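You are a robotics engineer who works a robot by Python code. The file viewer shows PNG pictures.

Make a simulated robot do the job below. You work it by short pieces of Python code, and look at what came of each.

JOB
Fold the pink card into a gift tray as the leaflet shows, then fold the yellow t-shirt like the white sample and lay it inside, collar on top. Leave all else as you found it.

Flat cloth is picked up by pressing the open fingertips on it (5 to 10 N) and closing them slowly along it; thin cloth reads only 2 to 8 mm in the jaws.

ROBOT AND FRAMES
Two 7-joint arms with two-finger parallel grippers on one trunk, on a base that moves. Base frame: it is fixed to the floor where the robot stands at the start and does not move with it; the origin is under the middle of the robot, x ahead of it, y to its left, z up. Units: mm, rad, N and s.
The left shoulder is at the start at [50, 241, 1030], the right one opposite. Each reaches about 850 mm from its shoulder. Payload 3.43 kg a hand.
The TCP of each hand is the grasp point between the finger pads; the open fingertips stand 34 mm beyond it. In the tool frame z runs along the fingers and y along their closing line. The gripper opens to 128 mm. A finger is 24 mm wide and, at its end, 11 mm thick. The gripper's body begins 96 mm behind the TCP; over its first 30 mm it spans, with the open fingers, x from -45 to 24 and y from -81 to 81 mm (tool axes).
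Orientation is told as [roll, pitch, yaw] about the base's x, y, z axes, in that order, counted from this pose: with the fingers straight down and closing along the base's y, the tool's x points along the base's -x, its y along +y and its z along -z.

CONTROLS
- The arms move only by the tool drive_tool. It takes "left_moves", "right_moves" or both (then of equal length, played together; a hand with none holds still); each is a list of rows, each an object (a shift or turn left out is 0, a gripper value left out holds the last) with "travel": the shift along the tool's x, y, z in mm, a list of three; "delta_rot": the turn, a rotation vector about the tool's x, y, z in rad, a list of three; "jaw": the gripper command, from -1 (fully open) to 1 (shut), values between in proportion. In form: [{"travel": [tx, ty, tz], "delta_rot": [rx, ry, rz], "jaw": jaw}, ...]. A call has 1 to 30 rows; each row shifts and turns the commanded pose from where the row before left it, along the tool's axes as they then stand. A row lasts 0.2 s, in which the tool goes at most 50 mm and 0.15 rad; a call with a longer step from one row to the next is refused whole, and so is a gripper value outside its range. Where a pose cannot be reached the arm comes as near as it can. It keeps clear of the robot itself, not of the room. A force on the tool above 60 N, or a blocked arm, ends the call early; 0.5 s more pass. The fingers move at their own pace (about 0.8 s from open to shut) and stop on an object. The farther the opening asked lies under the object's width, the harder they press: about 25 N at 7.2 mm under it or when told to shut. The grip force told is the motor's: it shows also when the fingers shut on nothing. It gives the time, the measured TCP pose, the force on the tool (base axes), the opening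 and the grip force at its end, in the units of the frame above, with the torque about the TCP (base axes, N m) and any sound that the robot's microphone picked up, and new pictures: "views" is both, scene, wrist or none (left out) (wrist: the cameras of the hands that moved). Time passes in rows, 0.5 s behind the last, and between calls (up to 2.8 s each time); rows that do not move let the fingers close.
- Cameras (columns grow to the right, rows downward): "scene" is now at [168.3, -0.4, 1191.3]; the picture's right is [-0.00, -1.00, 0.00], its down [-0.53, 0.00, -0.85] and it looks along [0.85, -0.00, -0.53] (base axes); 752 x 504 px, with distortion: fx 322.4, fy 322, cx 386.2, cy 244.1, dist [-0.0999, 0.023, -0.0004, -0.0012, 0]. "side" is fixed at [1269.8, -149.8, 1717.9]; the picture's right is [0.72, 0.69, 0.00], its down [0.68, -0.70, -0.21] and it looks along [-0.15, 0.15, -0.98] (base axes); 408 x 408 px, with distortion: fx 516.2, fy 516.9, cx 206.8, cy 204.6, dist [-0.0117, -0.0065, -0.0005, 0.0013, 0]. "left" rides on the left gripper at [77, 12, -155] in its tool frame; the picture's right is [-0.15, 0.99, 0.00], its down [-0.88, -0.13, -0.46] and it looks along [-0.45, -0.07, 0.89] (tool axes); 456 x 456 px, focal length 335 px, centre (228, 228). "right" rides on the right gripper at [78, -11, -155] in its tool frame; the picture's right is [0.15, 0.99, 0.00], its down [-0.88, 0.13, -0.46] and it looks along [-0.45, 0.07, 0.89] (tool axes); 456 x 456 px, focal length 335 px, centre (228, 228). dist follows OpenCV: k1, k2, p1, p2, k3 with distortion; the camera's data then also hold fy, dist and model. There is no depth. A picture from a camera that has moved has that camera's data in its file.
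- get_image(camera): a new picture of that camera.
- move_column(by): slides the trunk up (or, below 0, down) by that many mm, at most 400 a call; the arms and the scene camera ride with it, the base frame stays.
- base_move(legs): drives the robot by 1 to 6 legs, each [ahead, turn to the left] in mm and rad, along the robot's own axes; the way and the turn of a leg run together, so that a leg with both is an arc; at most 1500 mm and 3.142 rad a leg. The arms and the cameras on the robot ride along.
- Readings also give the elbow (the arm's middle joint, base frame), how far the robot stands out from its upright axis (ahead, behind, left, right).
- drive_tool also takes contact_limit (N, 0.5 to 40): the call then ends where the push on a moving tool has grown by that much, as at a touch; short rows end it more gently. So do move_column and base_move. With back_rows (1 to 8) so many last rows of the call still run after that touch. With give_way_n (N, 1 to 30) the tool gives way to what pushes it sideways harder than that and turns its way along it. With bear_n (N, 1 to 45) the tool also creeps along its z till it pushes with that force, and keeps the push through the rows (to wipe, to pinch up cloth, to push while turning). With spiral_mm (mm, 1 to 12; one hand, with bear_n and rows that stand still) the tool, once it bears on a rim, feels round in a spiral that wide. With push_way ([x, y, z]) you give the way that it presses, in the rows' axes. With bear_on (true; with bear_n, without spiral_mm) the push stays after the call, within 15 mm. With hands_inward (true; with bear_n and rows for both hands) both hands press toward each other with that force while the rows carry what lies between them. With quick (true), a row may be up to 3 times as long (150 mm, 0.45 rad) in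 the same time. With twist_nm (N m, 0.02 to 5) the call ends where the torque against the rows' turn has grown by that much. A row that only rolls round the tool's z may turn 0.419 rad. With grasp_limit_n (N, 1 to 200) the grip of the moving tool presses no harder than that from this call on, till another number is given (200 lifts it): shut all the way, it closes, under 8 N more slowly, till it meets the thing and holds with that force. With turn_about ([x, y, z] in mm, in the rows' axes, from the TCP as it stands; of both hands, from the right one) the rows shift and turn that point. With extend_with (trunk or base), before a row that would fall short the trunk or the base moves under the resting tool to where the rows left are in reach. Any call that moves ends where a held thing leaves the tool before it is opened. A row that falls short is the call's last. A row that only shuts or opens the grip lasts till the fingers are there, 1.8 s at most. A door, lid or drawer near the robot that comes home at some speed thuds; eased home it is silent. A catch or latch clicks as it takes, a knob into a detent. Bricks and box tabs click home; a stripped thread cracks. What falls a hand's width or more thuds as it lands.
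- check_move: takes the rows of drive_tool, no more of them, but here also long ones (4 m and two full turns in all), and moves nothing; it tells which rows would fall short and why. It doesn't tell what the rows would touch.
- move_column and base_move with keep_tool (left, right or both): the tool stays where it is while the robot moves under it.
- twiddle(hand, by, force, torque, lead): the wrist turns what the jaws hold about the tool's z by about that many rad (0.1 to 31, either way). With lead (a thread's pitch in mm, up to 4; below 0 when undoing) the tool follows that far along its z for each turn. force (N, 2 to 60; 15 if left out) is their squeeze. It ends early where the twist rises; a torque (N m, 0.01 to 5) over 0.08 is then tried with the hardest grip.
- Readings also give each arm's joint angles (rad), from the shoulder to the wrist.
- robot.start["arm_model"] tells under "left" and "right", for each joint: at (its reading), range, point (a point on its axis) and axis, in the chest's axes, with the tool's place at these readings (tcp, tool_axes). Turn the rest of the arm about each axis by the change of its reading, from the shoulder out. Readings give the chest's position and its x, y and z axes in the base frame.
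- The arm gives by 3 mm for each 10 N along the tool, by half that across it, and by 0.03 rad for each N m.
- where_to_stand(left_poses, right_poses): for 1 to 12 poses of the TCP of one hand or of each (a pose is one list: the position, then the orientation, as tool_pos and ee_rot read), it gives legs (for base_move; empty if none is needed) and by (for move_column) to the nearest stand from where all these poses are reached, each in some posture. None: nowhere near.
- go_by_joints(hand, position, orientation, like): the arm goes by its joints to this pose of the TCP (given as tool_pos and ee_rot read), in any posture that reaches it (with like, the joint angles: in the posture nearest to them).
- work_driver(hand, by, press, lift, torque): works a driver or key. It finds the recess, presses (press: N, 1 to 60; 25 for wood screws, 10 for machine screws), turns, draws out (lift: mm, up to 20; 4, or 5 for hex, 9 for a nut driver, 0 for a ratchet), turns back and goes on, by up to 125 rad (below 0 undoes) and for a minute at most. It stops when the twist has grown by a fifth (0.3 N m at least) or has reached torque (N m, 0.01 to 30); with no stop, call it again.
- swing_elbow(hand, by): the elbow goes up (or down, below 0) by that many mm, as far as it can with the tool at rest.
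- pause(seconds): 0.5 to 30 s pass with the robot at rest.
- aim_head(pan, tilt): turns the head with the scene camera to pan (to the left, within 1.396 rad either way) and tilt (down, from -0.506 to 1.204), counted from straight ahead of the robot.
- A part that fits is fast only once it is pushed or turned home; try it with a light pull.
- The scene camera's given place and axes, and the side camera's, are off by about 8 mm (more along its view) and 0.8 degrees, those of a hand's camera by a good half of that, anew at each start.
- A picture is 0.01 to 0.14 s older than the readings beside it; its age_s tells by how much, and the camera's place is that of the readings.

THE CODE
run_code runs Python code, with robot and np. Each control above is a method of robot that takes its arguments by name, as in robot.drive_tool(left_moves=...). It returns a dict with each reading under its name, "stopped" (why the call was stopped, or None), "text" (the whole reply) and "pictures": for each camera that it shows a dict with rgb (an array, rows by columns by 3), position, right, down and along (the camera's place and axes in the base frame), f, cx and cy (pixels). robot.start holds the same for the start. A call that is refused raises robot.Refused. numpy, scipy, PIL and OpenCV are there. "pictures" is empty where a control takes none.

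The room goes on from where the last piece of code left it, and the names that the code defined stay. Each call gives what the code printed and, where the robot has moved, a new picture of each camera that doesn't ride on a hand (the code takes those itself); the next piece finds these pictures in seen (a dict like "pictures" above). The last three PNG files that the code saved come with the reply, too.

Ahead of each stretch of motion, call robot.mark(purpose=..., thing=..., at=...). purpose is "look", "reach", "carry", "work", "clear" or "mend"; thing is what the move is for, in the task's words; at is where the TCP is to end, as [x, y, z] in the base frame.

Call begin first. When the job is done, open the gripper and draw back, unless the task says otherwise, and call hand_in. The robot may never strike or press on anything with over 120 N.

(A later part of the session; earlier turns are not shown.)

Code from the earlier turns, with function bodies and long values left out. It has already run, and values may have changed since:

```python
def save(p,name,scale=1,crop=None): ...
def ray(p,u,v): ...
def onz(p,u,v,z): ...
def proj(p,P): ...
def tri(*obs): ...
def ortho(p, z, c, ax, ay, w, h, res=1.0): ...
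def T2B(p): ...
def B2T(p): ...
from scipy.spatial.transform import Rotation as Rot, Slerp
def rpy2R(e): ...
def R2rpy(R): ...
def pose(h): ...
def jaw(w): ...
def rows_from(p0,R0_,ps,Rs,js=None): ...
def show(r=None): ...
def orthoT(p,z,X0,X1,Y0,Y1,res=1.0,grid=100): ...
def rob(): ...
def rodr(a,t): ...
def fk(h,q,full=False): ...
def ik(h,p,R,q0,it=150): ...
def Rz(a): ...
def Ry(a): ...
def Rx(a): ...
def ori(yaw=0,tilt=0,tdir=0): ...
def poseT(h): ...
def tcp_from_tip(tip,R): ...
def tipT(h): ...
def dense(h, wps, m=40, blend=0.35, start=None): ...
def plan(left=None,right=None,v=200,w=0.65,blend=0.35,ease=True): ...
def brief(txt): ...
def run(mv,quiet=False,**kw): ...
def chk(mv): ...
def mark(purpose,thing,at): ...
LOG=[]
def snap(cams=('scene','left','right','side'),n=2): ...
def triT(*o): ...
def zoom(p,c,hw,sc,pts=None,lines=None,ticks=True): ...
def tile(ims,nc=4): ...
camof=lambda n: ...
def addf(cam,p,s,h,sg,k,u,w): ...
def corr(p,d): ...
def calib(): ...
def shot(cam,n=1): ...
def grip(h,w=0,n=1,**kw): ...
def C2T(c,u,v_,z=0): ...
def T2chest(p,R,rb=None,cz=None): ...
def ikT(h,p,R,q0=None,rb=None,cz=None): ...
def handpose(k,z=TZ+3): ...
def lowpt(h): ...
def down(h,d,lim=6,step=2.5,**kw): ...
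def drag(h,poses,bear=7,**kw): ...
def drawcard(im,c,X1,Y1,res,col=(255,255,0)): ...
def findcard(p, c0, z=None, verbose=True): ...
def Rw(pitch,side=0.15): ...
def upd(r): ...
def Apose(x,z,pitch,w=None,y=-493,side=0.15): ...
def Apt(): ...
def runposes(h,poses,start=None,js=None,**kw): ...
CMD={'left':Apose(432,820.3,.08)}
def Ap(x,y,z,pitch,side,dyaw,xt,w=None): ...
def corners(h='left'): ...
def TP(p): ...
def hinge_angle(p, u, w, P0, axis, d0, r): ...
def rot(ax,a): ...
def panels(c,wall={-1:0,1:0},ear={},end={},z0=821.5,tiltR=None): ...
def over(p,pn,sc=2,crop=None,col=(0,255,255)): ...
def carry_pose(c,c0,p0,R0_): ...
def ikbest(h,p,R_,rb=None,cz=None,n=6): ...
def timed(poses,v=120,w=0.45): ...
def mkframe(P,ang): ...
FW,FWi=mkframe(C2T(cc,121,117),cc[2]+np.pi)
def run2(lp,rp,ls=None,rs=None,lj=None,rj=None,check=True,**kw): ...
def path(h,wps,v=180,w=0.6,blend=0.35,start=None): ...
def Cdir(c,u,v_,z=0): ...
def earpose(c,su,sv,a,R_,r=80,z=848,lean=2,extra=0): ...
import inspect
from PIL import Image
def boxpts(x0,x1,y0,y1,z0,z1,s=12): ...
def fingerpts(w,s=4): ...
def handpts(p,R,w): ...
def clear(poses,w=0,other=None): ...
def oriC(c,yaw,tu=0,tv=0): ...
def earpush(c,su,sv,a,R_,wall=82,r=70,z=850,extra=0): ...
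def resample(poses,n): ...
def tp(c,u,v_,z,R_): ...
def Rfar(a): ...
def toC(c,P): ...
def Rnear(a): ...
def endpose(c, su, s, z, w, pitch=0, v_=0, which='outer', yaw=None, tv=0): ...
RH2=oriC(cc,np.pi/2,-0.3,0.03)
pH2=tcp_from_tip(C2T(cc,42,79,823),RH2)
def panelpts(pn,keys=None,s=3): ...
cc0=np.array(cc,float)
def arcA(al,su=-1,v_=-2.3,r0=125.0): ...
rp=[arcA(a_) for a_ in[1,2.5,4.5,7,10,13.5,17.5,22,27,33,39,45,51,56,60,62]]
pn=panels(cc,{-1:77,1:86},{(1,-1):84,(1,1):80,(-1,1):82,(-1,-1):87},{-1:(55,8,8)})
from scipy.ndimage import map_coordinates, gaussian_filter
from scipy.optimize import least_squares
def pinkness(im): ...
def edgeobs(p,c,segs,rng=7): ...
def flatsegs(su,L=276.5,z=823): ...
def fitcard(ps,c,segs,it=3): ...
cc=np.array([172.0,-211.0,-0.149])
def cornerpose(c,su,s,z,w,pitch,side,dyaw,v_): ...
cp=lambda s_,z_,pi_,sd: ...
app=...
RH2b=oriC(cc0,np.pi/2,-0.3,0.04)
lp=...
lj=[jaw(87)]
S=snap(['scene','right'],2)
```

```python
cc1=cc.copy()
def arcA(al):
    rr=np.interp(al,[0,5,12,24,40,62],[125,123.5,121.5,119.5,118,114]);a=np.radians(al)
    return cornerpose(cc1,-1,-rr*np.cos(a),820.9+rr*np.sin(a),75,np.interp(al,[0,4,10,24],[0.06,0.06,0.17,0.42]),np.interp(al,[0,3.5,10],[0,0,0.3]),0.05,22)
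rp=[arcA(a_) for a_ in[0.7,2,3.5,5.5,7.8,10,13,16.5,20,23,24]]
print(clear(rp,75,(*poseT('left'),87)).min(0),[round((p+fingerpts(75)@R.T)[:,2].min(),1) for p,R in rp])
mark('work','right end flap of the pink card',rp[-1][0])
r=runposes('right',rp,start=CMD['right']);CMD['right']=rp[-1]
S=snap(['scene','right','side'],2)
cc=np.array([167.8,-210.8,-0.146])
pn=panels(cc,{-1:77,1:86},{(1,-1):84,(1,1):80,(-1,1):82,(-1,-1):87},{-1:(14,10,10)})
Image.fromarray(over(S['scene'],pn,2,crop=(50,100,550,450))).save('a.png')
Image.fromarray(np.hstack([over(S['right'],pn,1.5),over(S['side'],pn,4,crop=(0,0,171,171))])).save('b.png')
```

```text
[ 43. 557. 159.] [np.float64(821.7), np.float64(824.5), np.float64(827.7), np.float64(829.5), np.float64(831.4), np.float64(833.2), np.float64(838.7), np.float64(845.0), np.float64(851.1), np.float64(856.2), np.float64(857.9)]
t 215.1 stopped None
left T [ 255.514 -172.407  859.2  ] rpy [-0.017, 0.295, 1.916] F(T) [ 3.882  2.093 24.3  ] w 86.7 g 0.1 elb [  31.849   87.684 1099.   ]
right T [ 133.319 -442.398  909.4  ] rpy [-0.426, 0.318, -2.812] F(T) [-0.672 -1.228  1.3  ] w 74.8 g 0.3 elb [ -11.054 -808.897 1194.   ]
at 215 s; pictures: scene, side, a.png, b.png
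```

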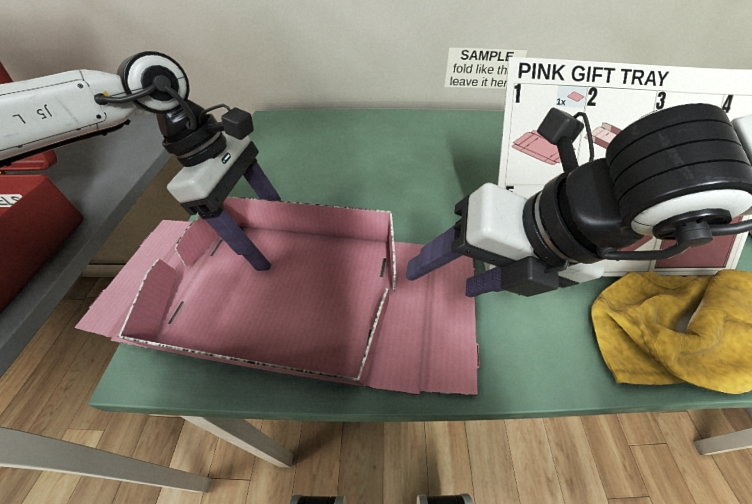

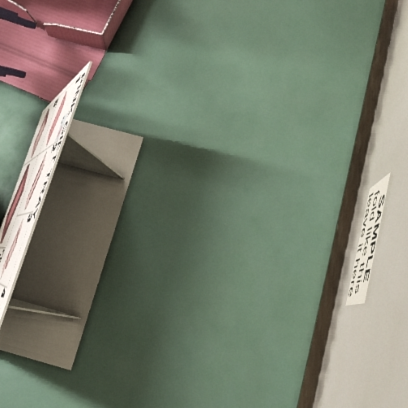

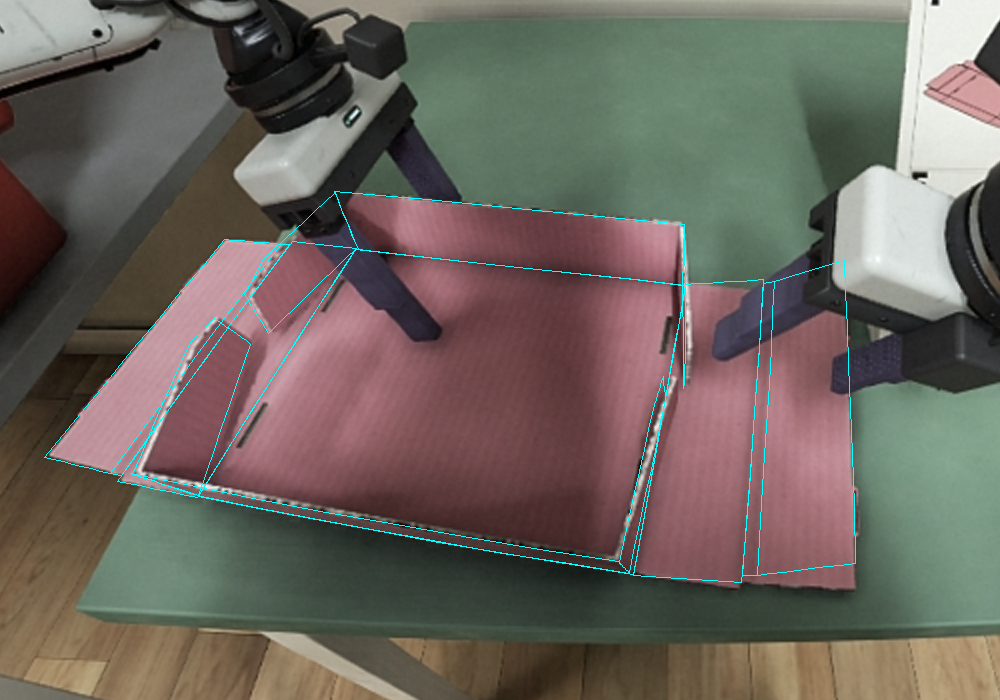

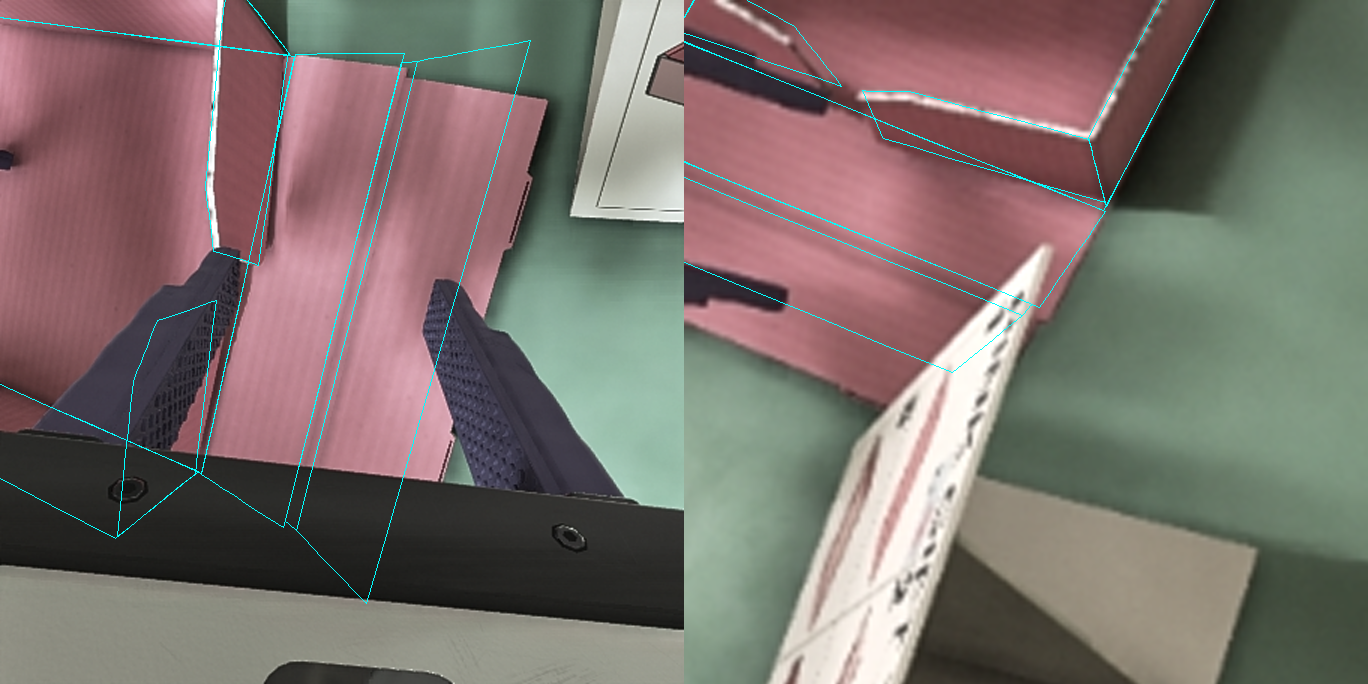

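```python
def endpt(su,ang,l,v_,off=1.5):
    # card coords of a point at unrolled distance l from the end crease
    o=np.array([0.,0]);acc=0;rem=l
    for da,L_ in zip(ang,(64.0,6.5,70)):
        acc+=np.radians(da);d=np.array([np.cos(acc),np.sin(acc)]);t=min(rem,L_);o=o+t*d;rem-=t
        if rem<=0:break
    o=o+off*np.array([-d[1],d[0]])
    return (su*(146.5+o[0]),v_,821.5+o[1])
def flapsegs(su,ang,L=130):
    E=lambda l,v_:endpt(su,ang,l,v_)
    o=tuple(np.array(E(L,0))-E(L-1,0))
    return [(E(L,-110),E(L,-84),o),(E(L,-42),E(L,42),o),(E(L,84),E(L,110),o)]+[(E(76,sv*113),E(127,sv*113),(0,sv,0)) for sv in(1,-1)]+[(E(6,sv*118),E(61,sv*118),(0,sv,0)) for sv in(1,-1)]
for a_ in(0,2,4,6,8):
    print(a_,'scene',fitcard([S['scene']],cc,flatsegs(1)+flapsegs(-1,(a_,0,0))),'all',fitcard([S['scene'],S['right'],S['side']],cc,flatsegs(1)+flapsegs(-1,(a_,0,0))),'right',fitcard([S['right']],cc,flapsegs(-1,(a_,0,0)))[0])
Image.fromarray(np.hstack([zoom(S['scene'],(440,370),50,6,ticks=False),zoom(LOG[-2]['scene'],(440,370),50,6,ticks=False)])).save('a.png')
```

```text
0 scene (array([ 167.615, -211.675,   -0.145]), 59, 0.24) all (array([ 166.183, -210.494,   -0.137]), 98, 0.74) right [ 167.412 -209.787   -0.143]
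2 scene (array([ 167.457, -210.744,   -0.146]), 56, 0.23) all (array([ 167.349, -210.209,   -0.146]), 101, 0.44) right [ 168.282 -209.658   -0.151]
4 scene (array([ 167.268, -209.975,   -0.148]), 54, 0.24) all (array([ 167.269, -210.21 ,   -0.149]), 94, 0.25) right [ 169.858 -209.411   -0.162]
6 scene (array([ 166.993, -209.426,   -0.15 ]), 53, 0.23) all (array([ 168.351, -210.298,   -0.157]), 81, 0.49) right [ 167.522 -210.5     -0.154]
8 scene (array([ 166.648, -209.071,   -0.153]), 52, 0.27) all (array([ 169.502, -210.483,   -0.166]), 72, 0.51) right [ 165.638 -211.665   -0.147]
at 215 s; pictures: a.png
```

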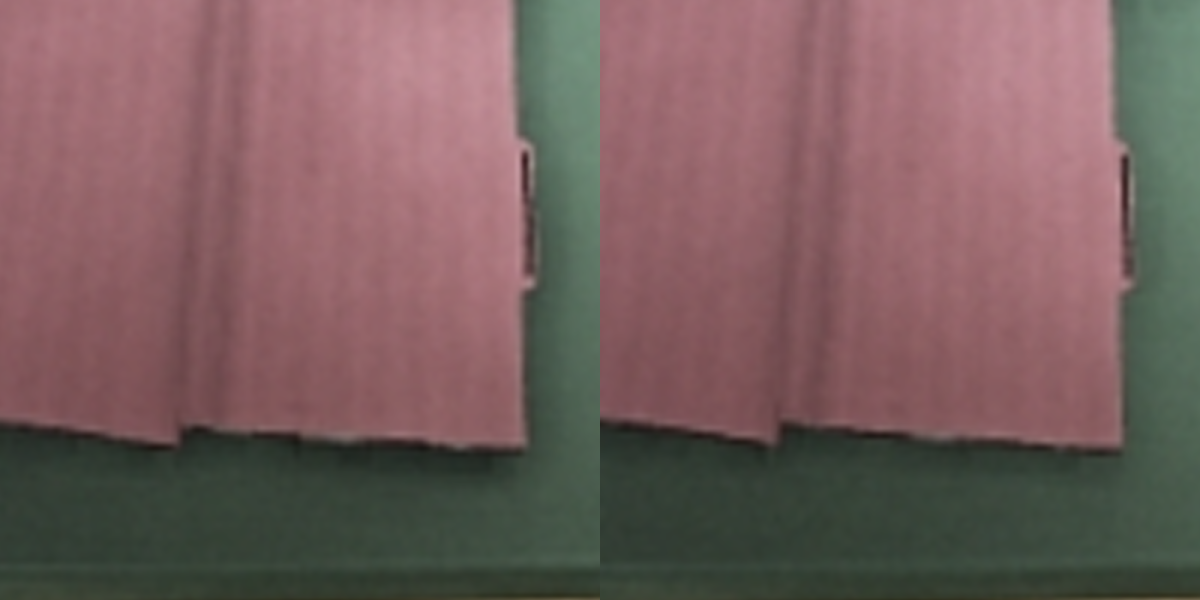

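```python
def fitflap(ps,c,su,a0,extra=[],mode=(1,0,0),L=130):
    c=np.array(c,float);a=a0;mode=np.array(mode,float)
    lines=[((L,-110),(L,-84),(1,0)),((L,-42),(L,42),(1,0)),((L,84),(L,110),(1,0))]+[((76,sv*113),(127,sv*113),(0,sv)) for sv in(1,-1)]+[((6,sv*118),(61,sv*118),(0,sv)) for sv in(1,-1)]
    for k in range(3):
        ob=[]
        for p in ps:
            for (A,B,N_) in lines:
                a3=np.array(endpt(su,mode*a,*A));b3=np.array(endpt(su,mode*a,*B));n3=np.array(endpt(su,mode*a,A[0]+N_[0],A[1]+N_[1]))-a3
                for q,m,n_ in edgeobs(p,c,[(a3,b3,n3)],6 if k==0 else 4):
                    t=np.linalg.norm(q-a3)/np.linalg.norm(b3-a3);ob.append((TP(p),np.array(A)+t*(np.array(B)-A),m,n_))
            for q,m,n_ in edgeobs(p,c,extra,5): ob.append((TP(p),q,m,n_))
        f=lambda x:np.array([(proj(T,C2T([x[0],x[1],x[2]/200],*(q if len(q)==3 else endpt(su,mode*x[3],*q))))[0]-m)@n_ for T,q,m,n_ in ob])
        r_=least_squares(f,[c[0],c[1],c[2]*200,a],loss='soft_l1',f_scale=0.5);c=r_.x[:3]/[1,1,200];a=r_.x[3]
    return c,round(a,2),len(ob),round(float(np.median(abs(r_.fun))),2)
for k,c0_ in((-3,[172,-211,-.149]),(-1,cc)):
    Sx=LOG[k];print(k,Sx['st']['t'])
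    print('  right',fitflap([Sx['right']],c0_,-1,1))
    print('  scene',fitflap([Sx['scene']],c0_,-1,1,flatsegs(1)))
    print('  side',fitflap([Sx['side']],c0_,-1,1))
    print('  all',fitflap([Sx['scene'],Sx['right'],Sx['side']],c0_,-1,1,flatsegs(1)))
Image.fromarray(np.hstack([zoom(S['right'],(340,110),70,5,ticks=False),zoom(LOG[-3]['right'],(400,75),70,5,ticks=False)])).save('a.png')
```

```text
-3 209.1
  right (array([ 171.734, -210.569,   -0.147]), np.float64(-0.22), 23, 0.05)
  scene (array([ 171.764, -210.482,   -0.153]), np.float64(1.41), 64, 0.22)
  side (array([ 173.322, -212.902,   -0.149]), np.float64(-0.07), 16, 0.0)
  all (array([ 172.219, -211.464,   -0.15 ]), np.float64(-0.74), 98, 0.47)
-1 215.1
  right (array([ 167.689, -209.738,   -0.145]), np.float64(0.36), 30, 0.06)
  scene (array([ 167.447, -210.105,   -0.149]), np.float64(3.84), 50, 0.2)
  side (array([ 168.591, -213.464,   -0.138]), np.float64(1.73), 15, 0.04)
  all (array([ 167.27 , -210.254,   -0.145]), np.float64(1.61), 102, 0.49)
at 215 s; pictures: a.png
```

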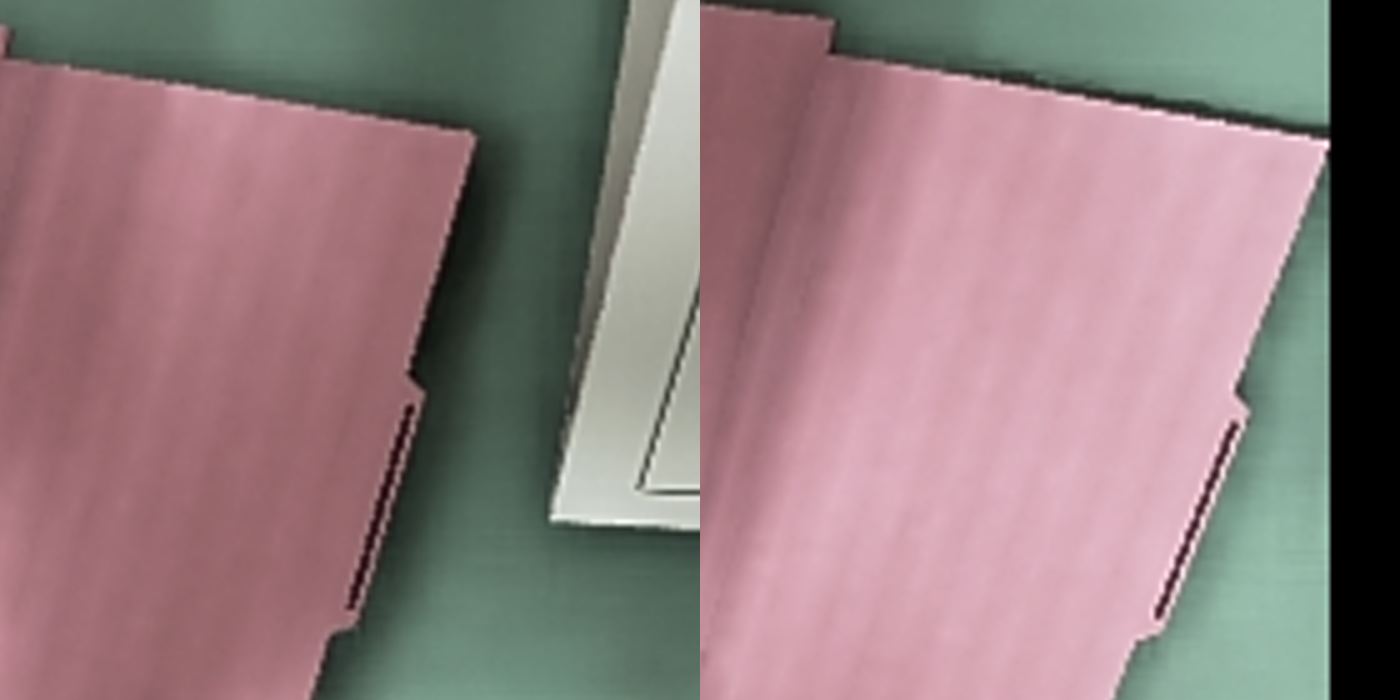

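```python
cc=np.array([167.6,-210.2,-0.146])
cp=lambda s_,z_,pi_,sd=0,dy=0.0:cornerpose(cc,-1,s_,z_,75,pi_,sd,dy,22)
app=path('right',[(*cp(-138,848,0.28,0.08),None),(*cp(-137,826,0.2,0),None)],v=120,w=0.6,blend=0.3,start=CMD['right'])
app+=[cp(s_,z_,0.2) for s_,z_ in[(-135,823),(-133,822.2),(-130.5,822.1),(-128,822.1),(-126.5,822.3)]]
def arcA(al):
    rr=np.interp(al,[0,5,12,24,40,62],[126.5,126,125,123,120,114]);a=np.radians(al)
    return cp(-rr*np.cos(a),822.3+rr*np.sin(a),np.interp(al,[0,12],[0.2,0.5]))
app+=[arcA(a_) for a_ in[0.8,2,3.5,5.5,7.5,9,10,10,10]]
print(clear(app,75).min(0))
mark('mend','right end flap of the pink card',app[-1][0])
r=runposes('right',app,start=CMD['right']);CMD['right']=app[-1]
S=snap(['scene','right','side'],2)
pn=panels(cc,{-1:77,1:86},{(1,-1):84,(1,1):80,(-1,1):82,(-1,-1):87},{-1:(7,4,4)})
Image.fromarray(over(S['scene'],pn,2,crop=(50,100,550,450))).save('a.png')
Image.fromarray(np.hstack([over(S['right'],pn,1.5),zoom(S['right'],(292,205),57,6,ticks=False)])).save('b.png')
```

```text
[ 44. 565. 999.]
t 218.9 stopped None
left T [ 255.466 -172.495  859.2  ] rpy [-0.017, 0.293, 1.916] F(T) [ 4.003  2.938 24.   ] w 86.7 g 0.0 elb [  31.849   87.684 1099.   ]
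right T [ 139.862 -462.513  889.9  ] rpy [-0.44, 0.002, -2.789] F(T) [-0.948 -8.602  1.6  ] w 76.1 g 3.4 elb [  -9.801 -823.264 1162.   ]
left_mean force [2.08, 4.59, 23.93]
right_mean force [3.32, -7.86, 1.38]
at 219 s; pictures: scene, side, a.png, b.png
```

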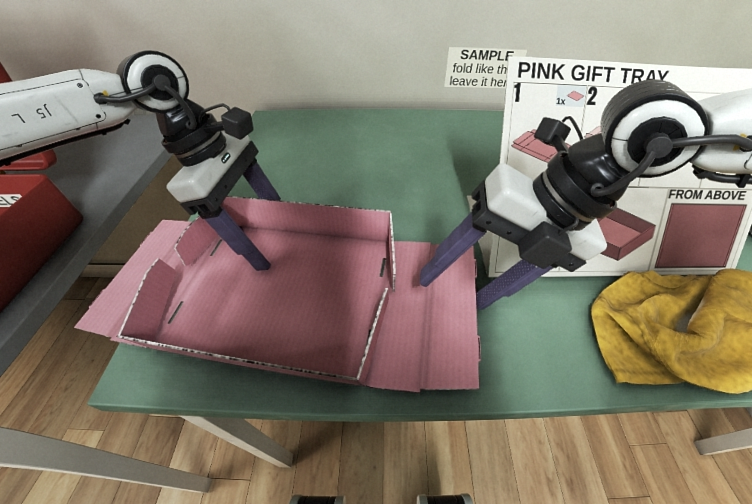

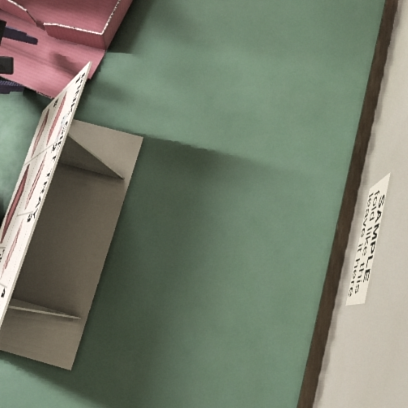

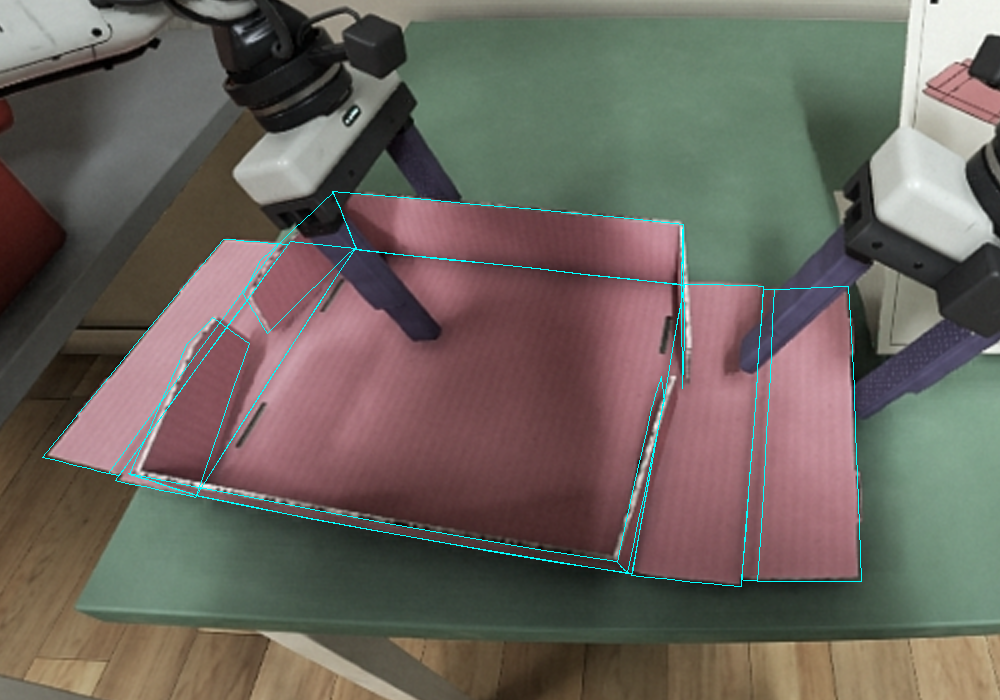

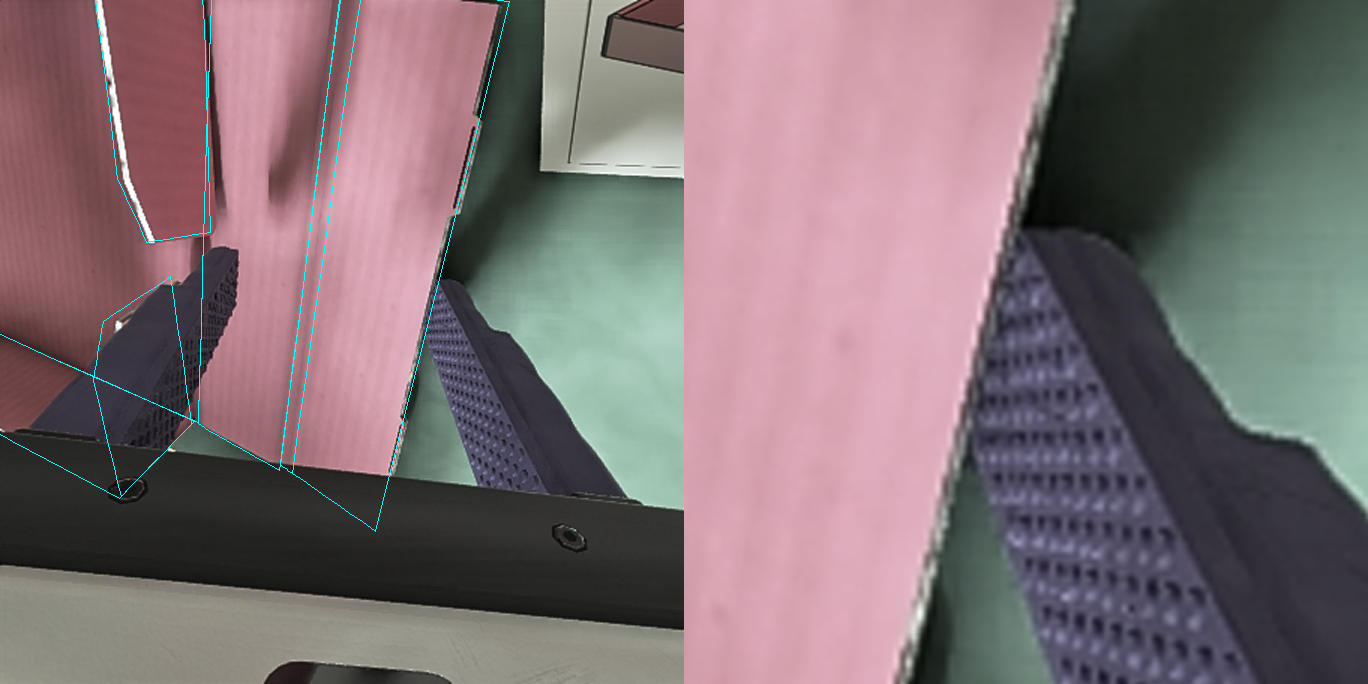

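```python
def rockpose(c,su,s,z,w,pitch,rock,v_):
    R_=oriC(c,(np.pi if su>0 else -np.pi),-su*pitch,0)
    R_=R_@Rot.from_rotvec([0,rock,0]).as_matrix()
    y=R_[:,1]*np.sign(R_[:,1]@Cdir(c,-su,0));x=R_[:,0]*np.sign(R_[:,0]@Cdir(c,0,1))
    return C2T(c,su*(146.5-s),v_,z)-12*x+y*w/2-34*R_[:,2],R_
def arcB(al,rock):
    rr=np.interp(al,[10,25,45,62],[125.3,123.5,119,114]);a=np.radians(al)
    return rockpose(cc,-1,-rr*np.cos(a),822.3+rr*np.sin(a),75,np.interp(al,[10,20,35,62],[0.45,0.52,0.5,0.25]),rock,22)
print(arcB(10,0)[0],CMD['right'][0],arcB(10,0.3)[1][:,2])
rp=[arcB(10,0.08),arcB(10,0.19),arcB(10.3,0.3)]+[arcB(a_,0.32) for a_ in[12,15,19,23,27,30,31,31,31]]
print(clear(rp,75).min(0),toC(cc,rp[2][0]+np.array([[x,y,34] for x in(12,-12) for y in(37.5,-37.5)])@rp[2][1].T).round(1))
mark('work','right end flap of the pink card',rp[-1][0])
r=runposes('right',rp,start=CMD['right']);CMD['right']=rp[-1]
S=snap(['scene','right','side'],2)
pn=panels(cc,{-1:77,1:86},{(1,-1):84,(1,1):80,(-1,1):82,(-1,-1):87},{-1:(28,4,4)})
Image.fromarray(over(S['scene'],pn,2,crop=(50,100,550,450))).save('a.png')
Image.fromarray(np.hstack([over(S['right'],pn,1.5),zoom(S['right'],(292,205),57,6,ticks=False)])).save('b.png')
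```

```text
[ 140.99  -459.904  890.985] [ 140.992 -459.89   890.982] [ 0.353  0.368 -0.86 ]
[ 50. 562. 999.] [[-269.7   22.   844.7]
 [-202.3   22.   877.5]
 [-266.6   -0.9  838.3]
 [-199.2   -0.9  871.1]]
t 221.4 stopped None
left T [ 255.466 -172.495  859.2  ] rpy [-0.017, 0.295, 1.916] F(T) [ 4.17   2.619 24.1  ] w 86.7 g 0.0 elb [  31.849   87.684 1099.   ]
right T [ 132.354 -441.87   927.2  ] rpy [-0.529, 0.281, -2.951] F(T) [-0.942 -4.843  0.2  ] w 75.5 g 2.1 elb [ -24.085 -822.283 1190.   ]
left_mean force [2.22, 4.23, 23.98]
right_mean force [1.67, -4.63, 0.15]
at 221 s; pictures: scene, side, a.png, b.png
```

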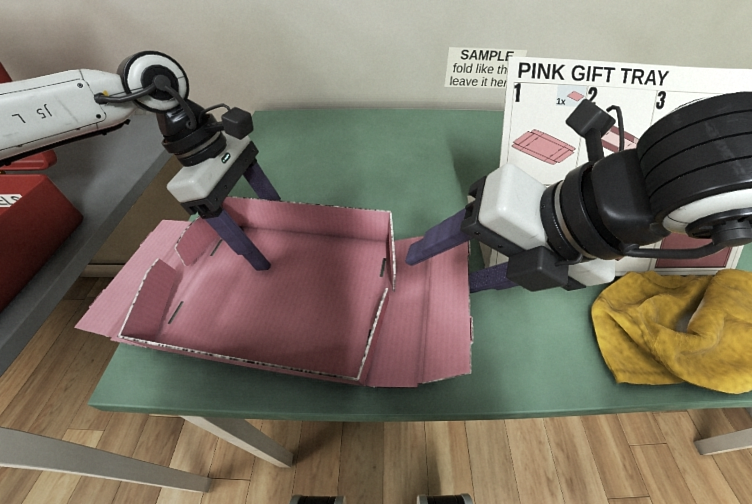

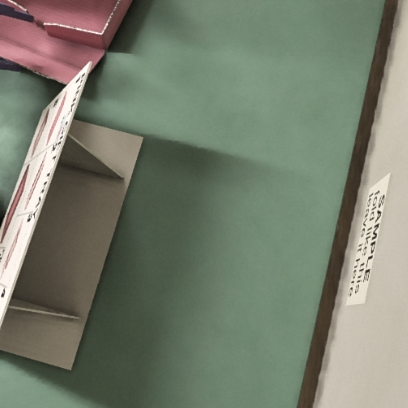

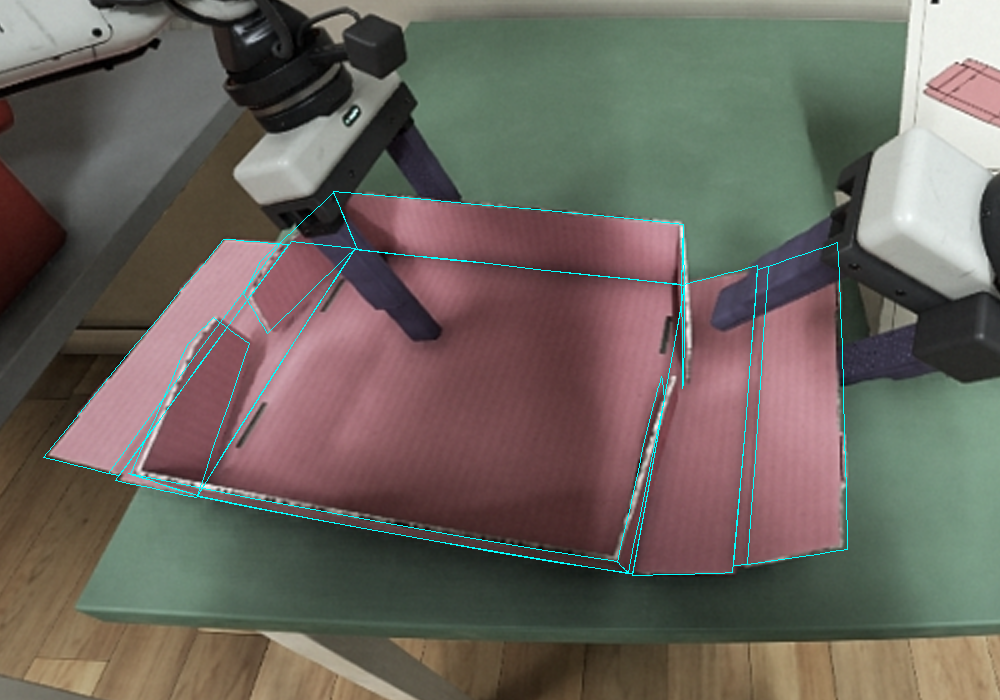

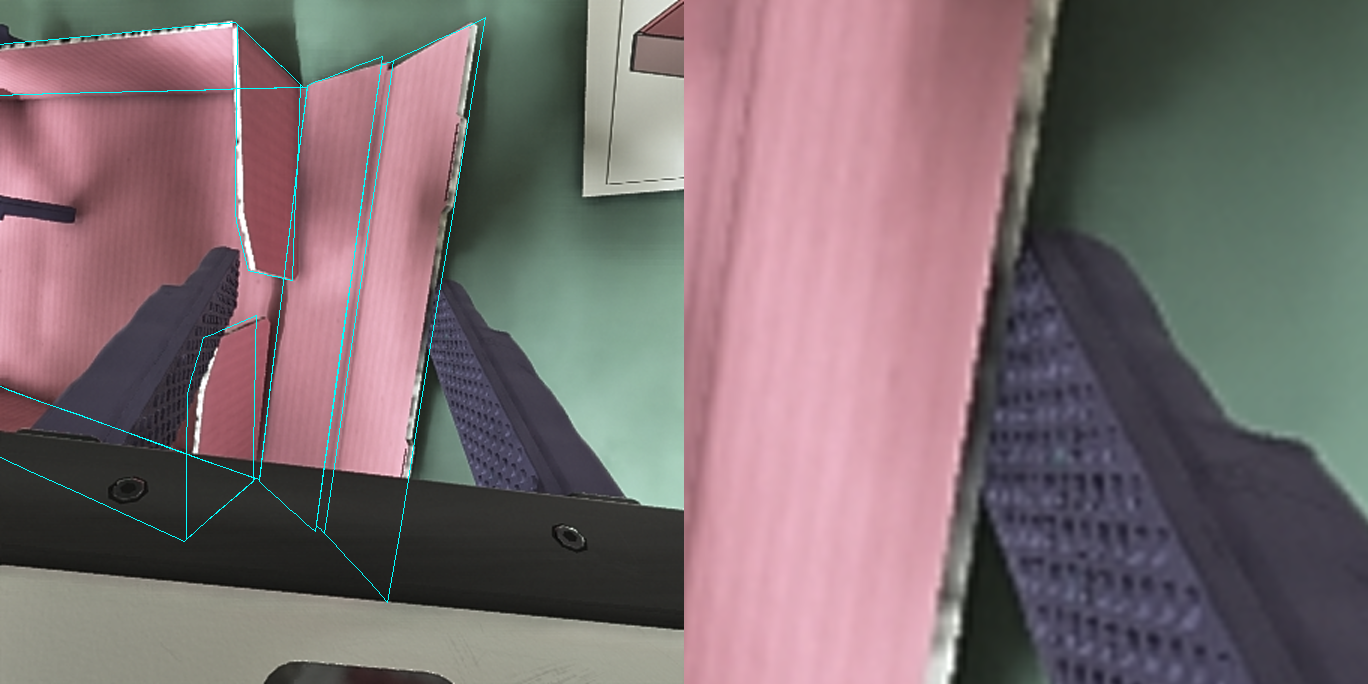

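```python
def arcB2(al):
    rr=np.interp(al,[25,45,68],[123.5,119,113]);a=np.radians(al)
    return rockpose(cc,-1,-rr*np.cos(a),822.3+rr*np.sin(a),75,np.interp(al,[31,40,68],[0.505,0.45,0.15]),np.interp(al,[31,42,68],[0.32,0.3,0.05]),np.interp(al,[31,68],[22,14]))
rp=[arcB2(a_) for a_ in[33,38,44,50,56,62,66,68,68.5]]
mark('work','right end flap of the pink card',rp[-1][0])
r=runposes('right',rp,start=CMD['right']);CMD['right']=rp[-1]
S=snap(['scene','right','side'],2)
pn=panels(cc,{-1:77,1:86},{(1,-1):84,(1,1):80,(-1,1):82,(-1,-1):87},{-1:(62,7,7)})
Image.fromarray(over(S['scene'],pn,2,crop=(50,100,550,450))).save('a.png')
Image.fromarray(np.hstack([over(S['right'],pn,1.5),over(S['side'],pn,4,crop=(0,0,171,171))])).save('b.png')
```

```text
t 223.7 stopped None
left T [ 255.514 -172.407  859.2  ] rpy [-0.017, 0.295, 1.916] F(T) [ 3.842  2.228 24.1  ] w 86.9 g 0.0 elb [  31.849   87.684 1099.   ]
right T [ 144.572 -365.218  965.9  ] rpy [-0.154, 0.049, -2.794] F(T) [-1.176 -1.522 -0.1  ] w 75.2 g 0.9 elb [  46.853 -684.411 1239.   ]
at 224 s; pictures: scene, side, a.png, b.png
```

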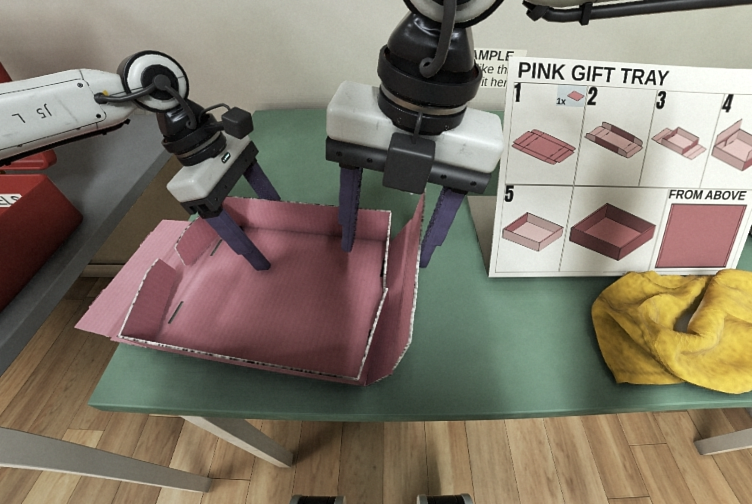

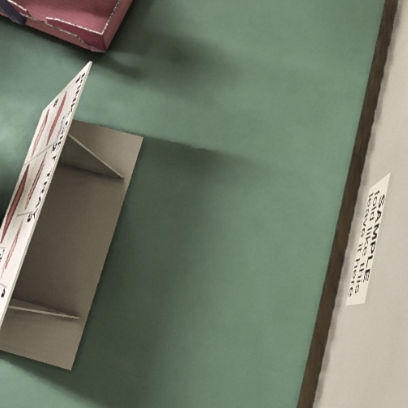

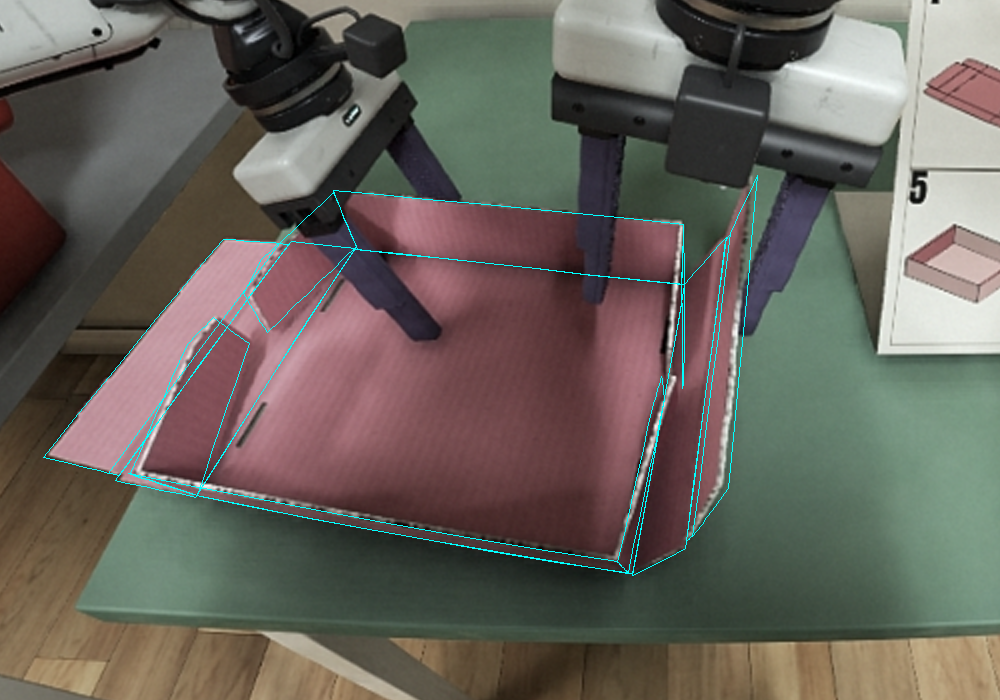

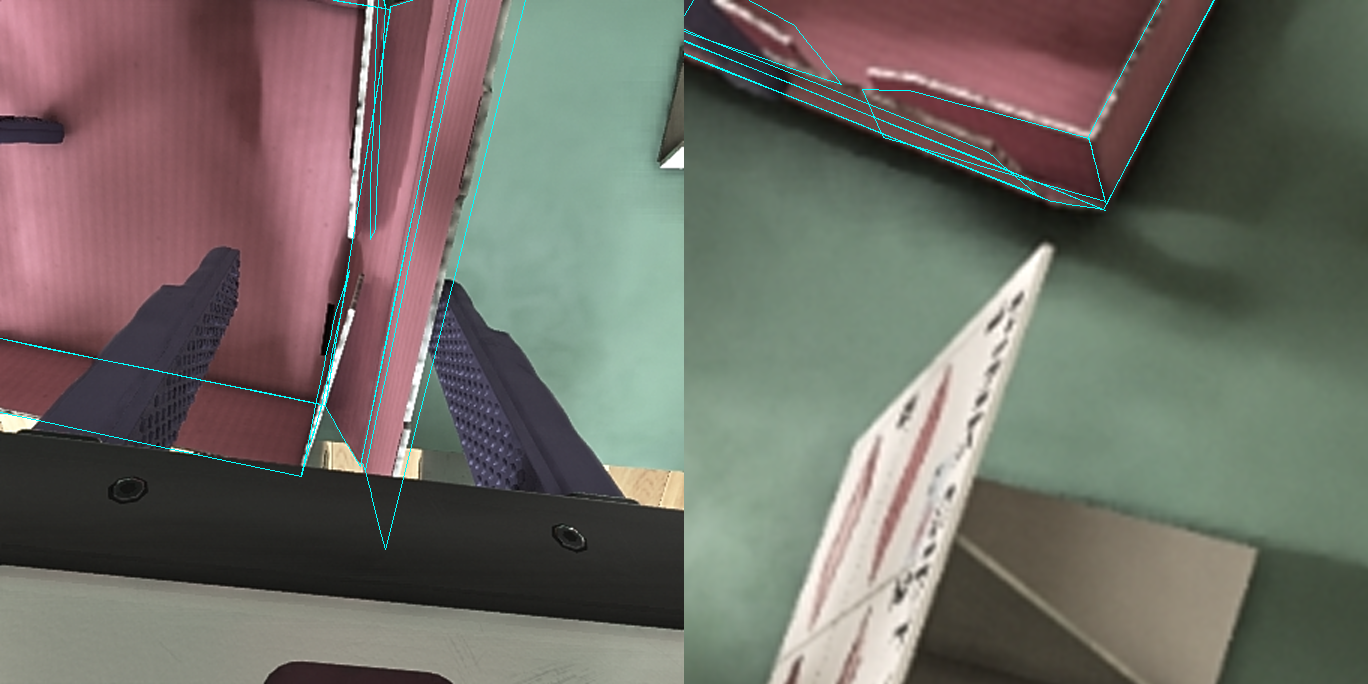

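```python
ep=lambda s_,z_,w_,pi_=0,which='inner':endpose(cc,-1,s_,z_,w_,pi_,0,which)
rp=path('right',[(*ep(-80,918,75,0.2,'outer'),None),(*ep(-140,926,50,0.25),None),(*ep(-146,896,50,0.25),None)],v=140,w=0.6,blend=0.4,start=CMD['right'])
rj=[None]*len(rp);rj[2]=jaw(50)
print(clear(rp,60).min(0))
mark('reach','inner wall of the right end of the pink card',rp[-1][0])
r=runposes('right',rp,start=CMD['right'],js=rj);CMD['right']=rp[-1]
S=snap(['scene','right','side'],2)
for a_ in(30,38):print(fitflap([S['scene'],S['side'],S['right']],cc,-1,a_,flatsegs(1),mode=(1,0.08,0.08)))
pn=panels(cc,{-1:77,1:86},{(1,-1):84,(1,1):80,(-1,1):82,(-1,-1):87},{-1:(33,3,3)})
Image.fromarray(over(S['scene'],pn,2,crop=(50,100,550,450))).save('a.png')
Image.fromarray(np.hstack([over(S['right'],pn,1.5),over(S['side'],pn,4,crop=(0,0,171,171))])).save('b.png')
```

```text
[ 83. 513. 999.]
t 225.8 stopped None
left T [ 255.514 -172.407  859.2  ] rpy [-0.017, 0.295, 1.916] F(T) [ 4.018  2.132 24.2  ] w 86.9 g 0.1 elb [  31.849   87.684 1099.   ]
right T [ 119.404 -532.144  921.5  ] rpy [-0.256, 0.005, -2.789] F(T) [0.073 0.758 1.4  ] w 50.2 g 0.0 elb [ -45.595 -846.988 1166.   ]
(array([ 169.163, -211.808,   -0.147]), np.float64(24.95), 80, 0.4)
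(array([ 167.242, -216.884,   -0.148]), np.float64(31.64), 61, 0.43)
at 226 s; pictures: scene, side, a.png, b.png
```

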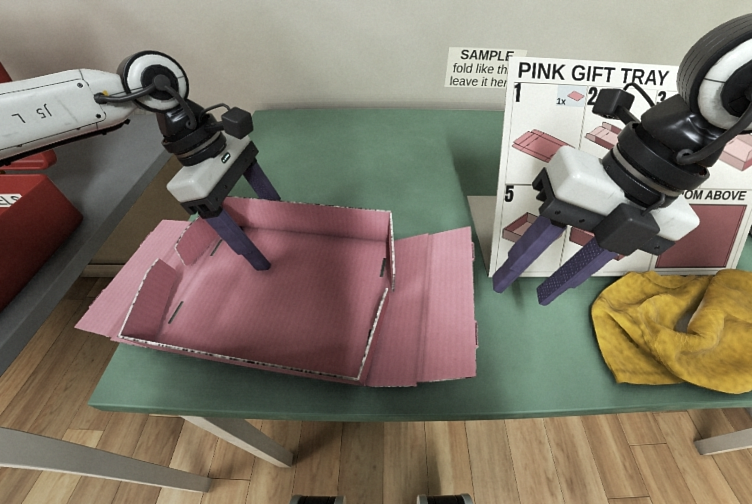

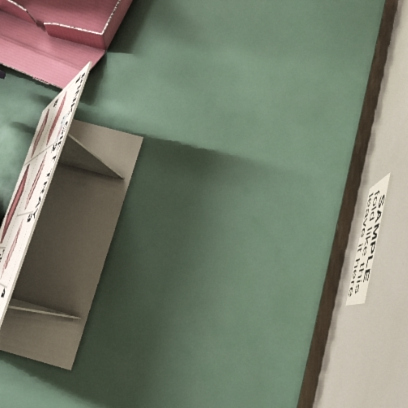

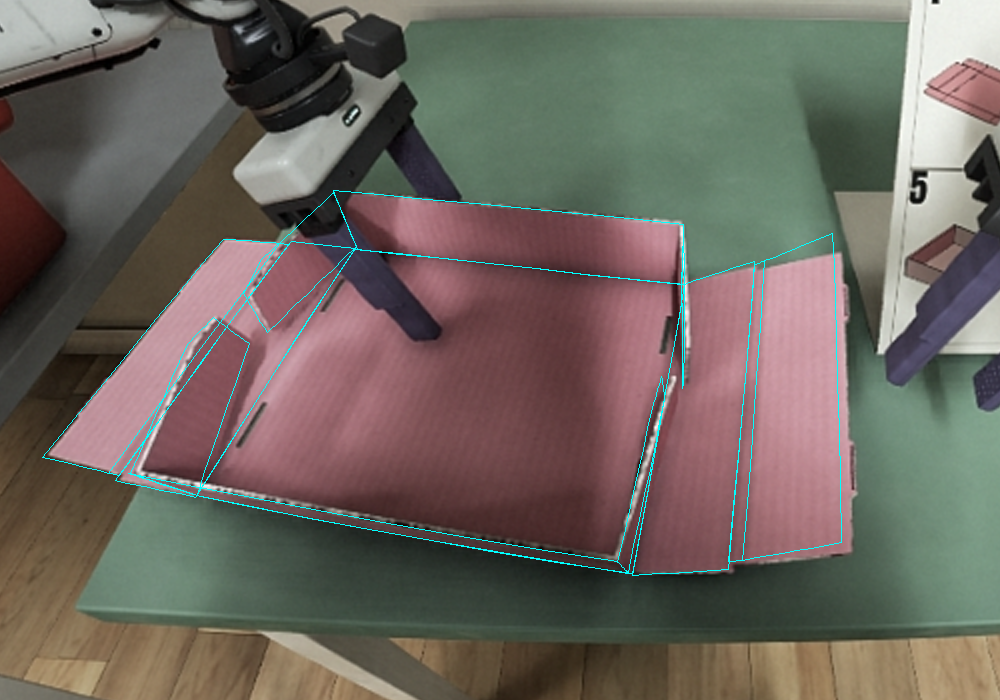

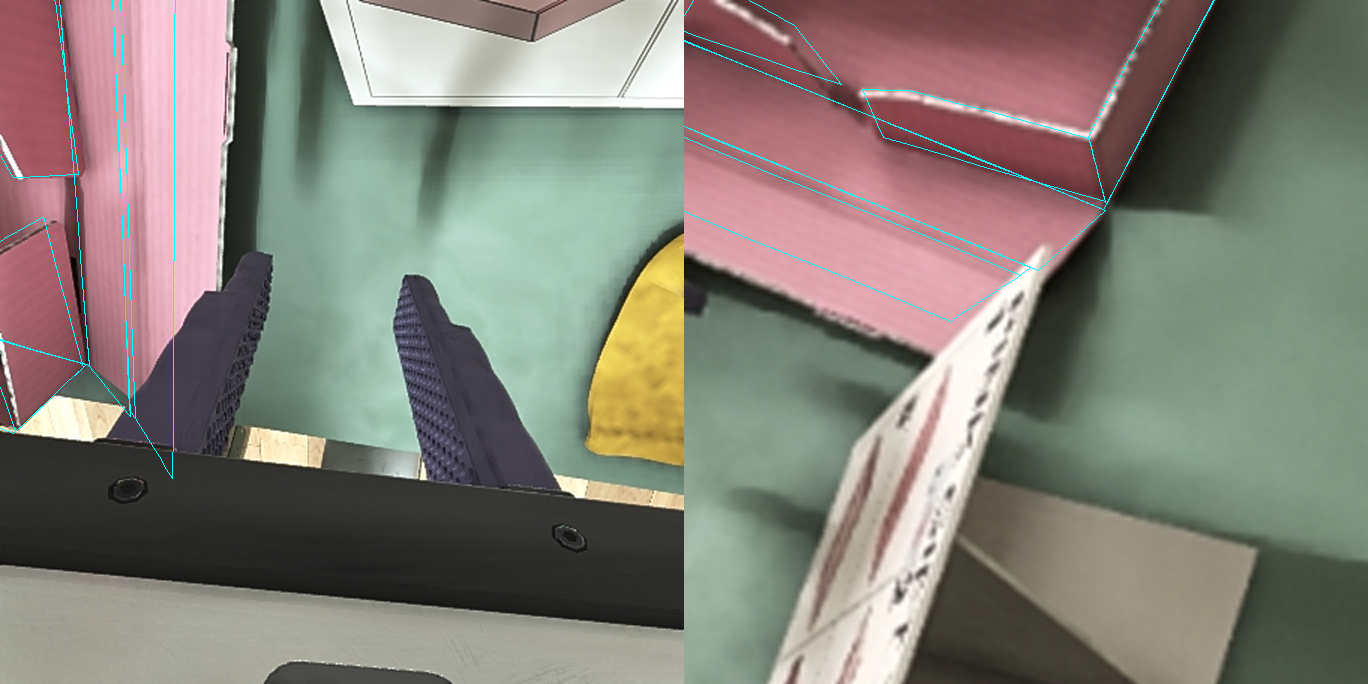

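```python
def flap2d(a1,th,rho,off=1.5,share=0.5):
    a=np.radians(a1);b=a+np.radians(th*share);c_=a+np.radians(th)
    D=lambda x:np.array([-np.cos(x),np.sin(x)])
    return 64*D(a)+6.5*D(b)+rho*D(c_)+off*np.array([-np.sin(c_),-np.cos(c_)])+[0,821.5]
def backpose(c,su,q,beta,w=50,along=0,v_=0,**kw):
    # back face of the inner finger through q, its end 'along' mm farther down the finger
    ax=np.array([np.sin(beta),-np.cos(beta)]);y=np.array([np.cos(beta),np.sin(beta)])
    t=np.array(q)+along*ax-10.5*y
    return endpose(c,su,t[0],t[1],w,beta,v_,'inner',**kw)
B1=[backpose(cc,-1,flap2d(a_,th,57.5),np.interp(a_,[30,82],[0.28,0]),along=13) for a_,th in[(26,2),(29,4),(35,6),(42,8),(50,9),(58,9),(66,9),(74,9),(81,9)]]
B2=[backpose(cc,-1,flap2d(a_,th,rho),0) for a_,th,rho in[(88,10,44.5),(91,18,44.5),(91,28,45),(91,38,45.5),(91,48,46),(91,56,46.5),(91,60,47),(91,60,47)]]
pre=[backpose(cc,-1,flap2d(26,2,57.5)+d,0.27,along=13) for d in([-17,12],[-12,3],[-5,0])]
rp=pre+B1+B2
print(toC(cc,[p+R@[0,-25,34] for p,R in rp]).round(0).T+np.array([[146.5],[0],[-821.5]]));print(clear(rp,50,(*poseT('left'),87)).min(0))
mark('work','right end wall of the pink card',rp[-1][0])
r=runposes('right',rp,start=CMD['right']);CMD['right']=rp[-1]
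S=snap(['scene','right','side'],2)
pn=panels(cc,{-1:80,1:86},{(1,-1):84,(1,1):80,(-1,1):91,(-1,-1):100},{-1:(90,30,30)})
Image.fromarray(over(S['scene'],pn,3,crop=(250,150,480,420))).save('a.png')
Image.fromarray(np.hstack([over(S['right'],{},1.5),over(S['side'],{},4,crop=(0,0,171,171))])).save('b.png')
```

```text
[[-138.5 -133.5 -126.5 -121.5 -117.5 -108.5  -97.5  -83.5  -69.5  -53.5  -37.5  -22.5   -7.5    4.5   12.5   20.5   27.5   31.5   34.5   34.5]
 [   0.     0.     0.     0.     0.     0.     0.     0.     0.     0.     0.     0.     0.     0.     0.     0.     0.     0.     0.     0. ]
 [  53.5   44.5   41.5   41.5   49.5   62.5   75.5   88.5   98.5  105.5  111.5  114.5  114.5  112.5  110.5  106.5  101.5   96.5   93.5   93.5]]
[ 61. 481.  63.]
t 230.0 stopped None
left T [ 255.514 -172.407  859.2  ] rpy [-0.017, 0.295, 1.916] F(T) [ 4.657  2.466 23.6  ] w 86.9 g 0.1 elb [  31.849   87.684 1099.   ]
right T [ 146.43  -346.625  949.8  ] rpy [-0.002, 0.0, -2.786] F(T) [-3.638 -3.937  2.9  ] w 49.3 g 0.2 elb [  63.622 -630.887 1234.   ]
at 230 s; pictures: scene, side, a.png, b.png
```

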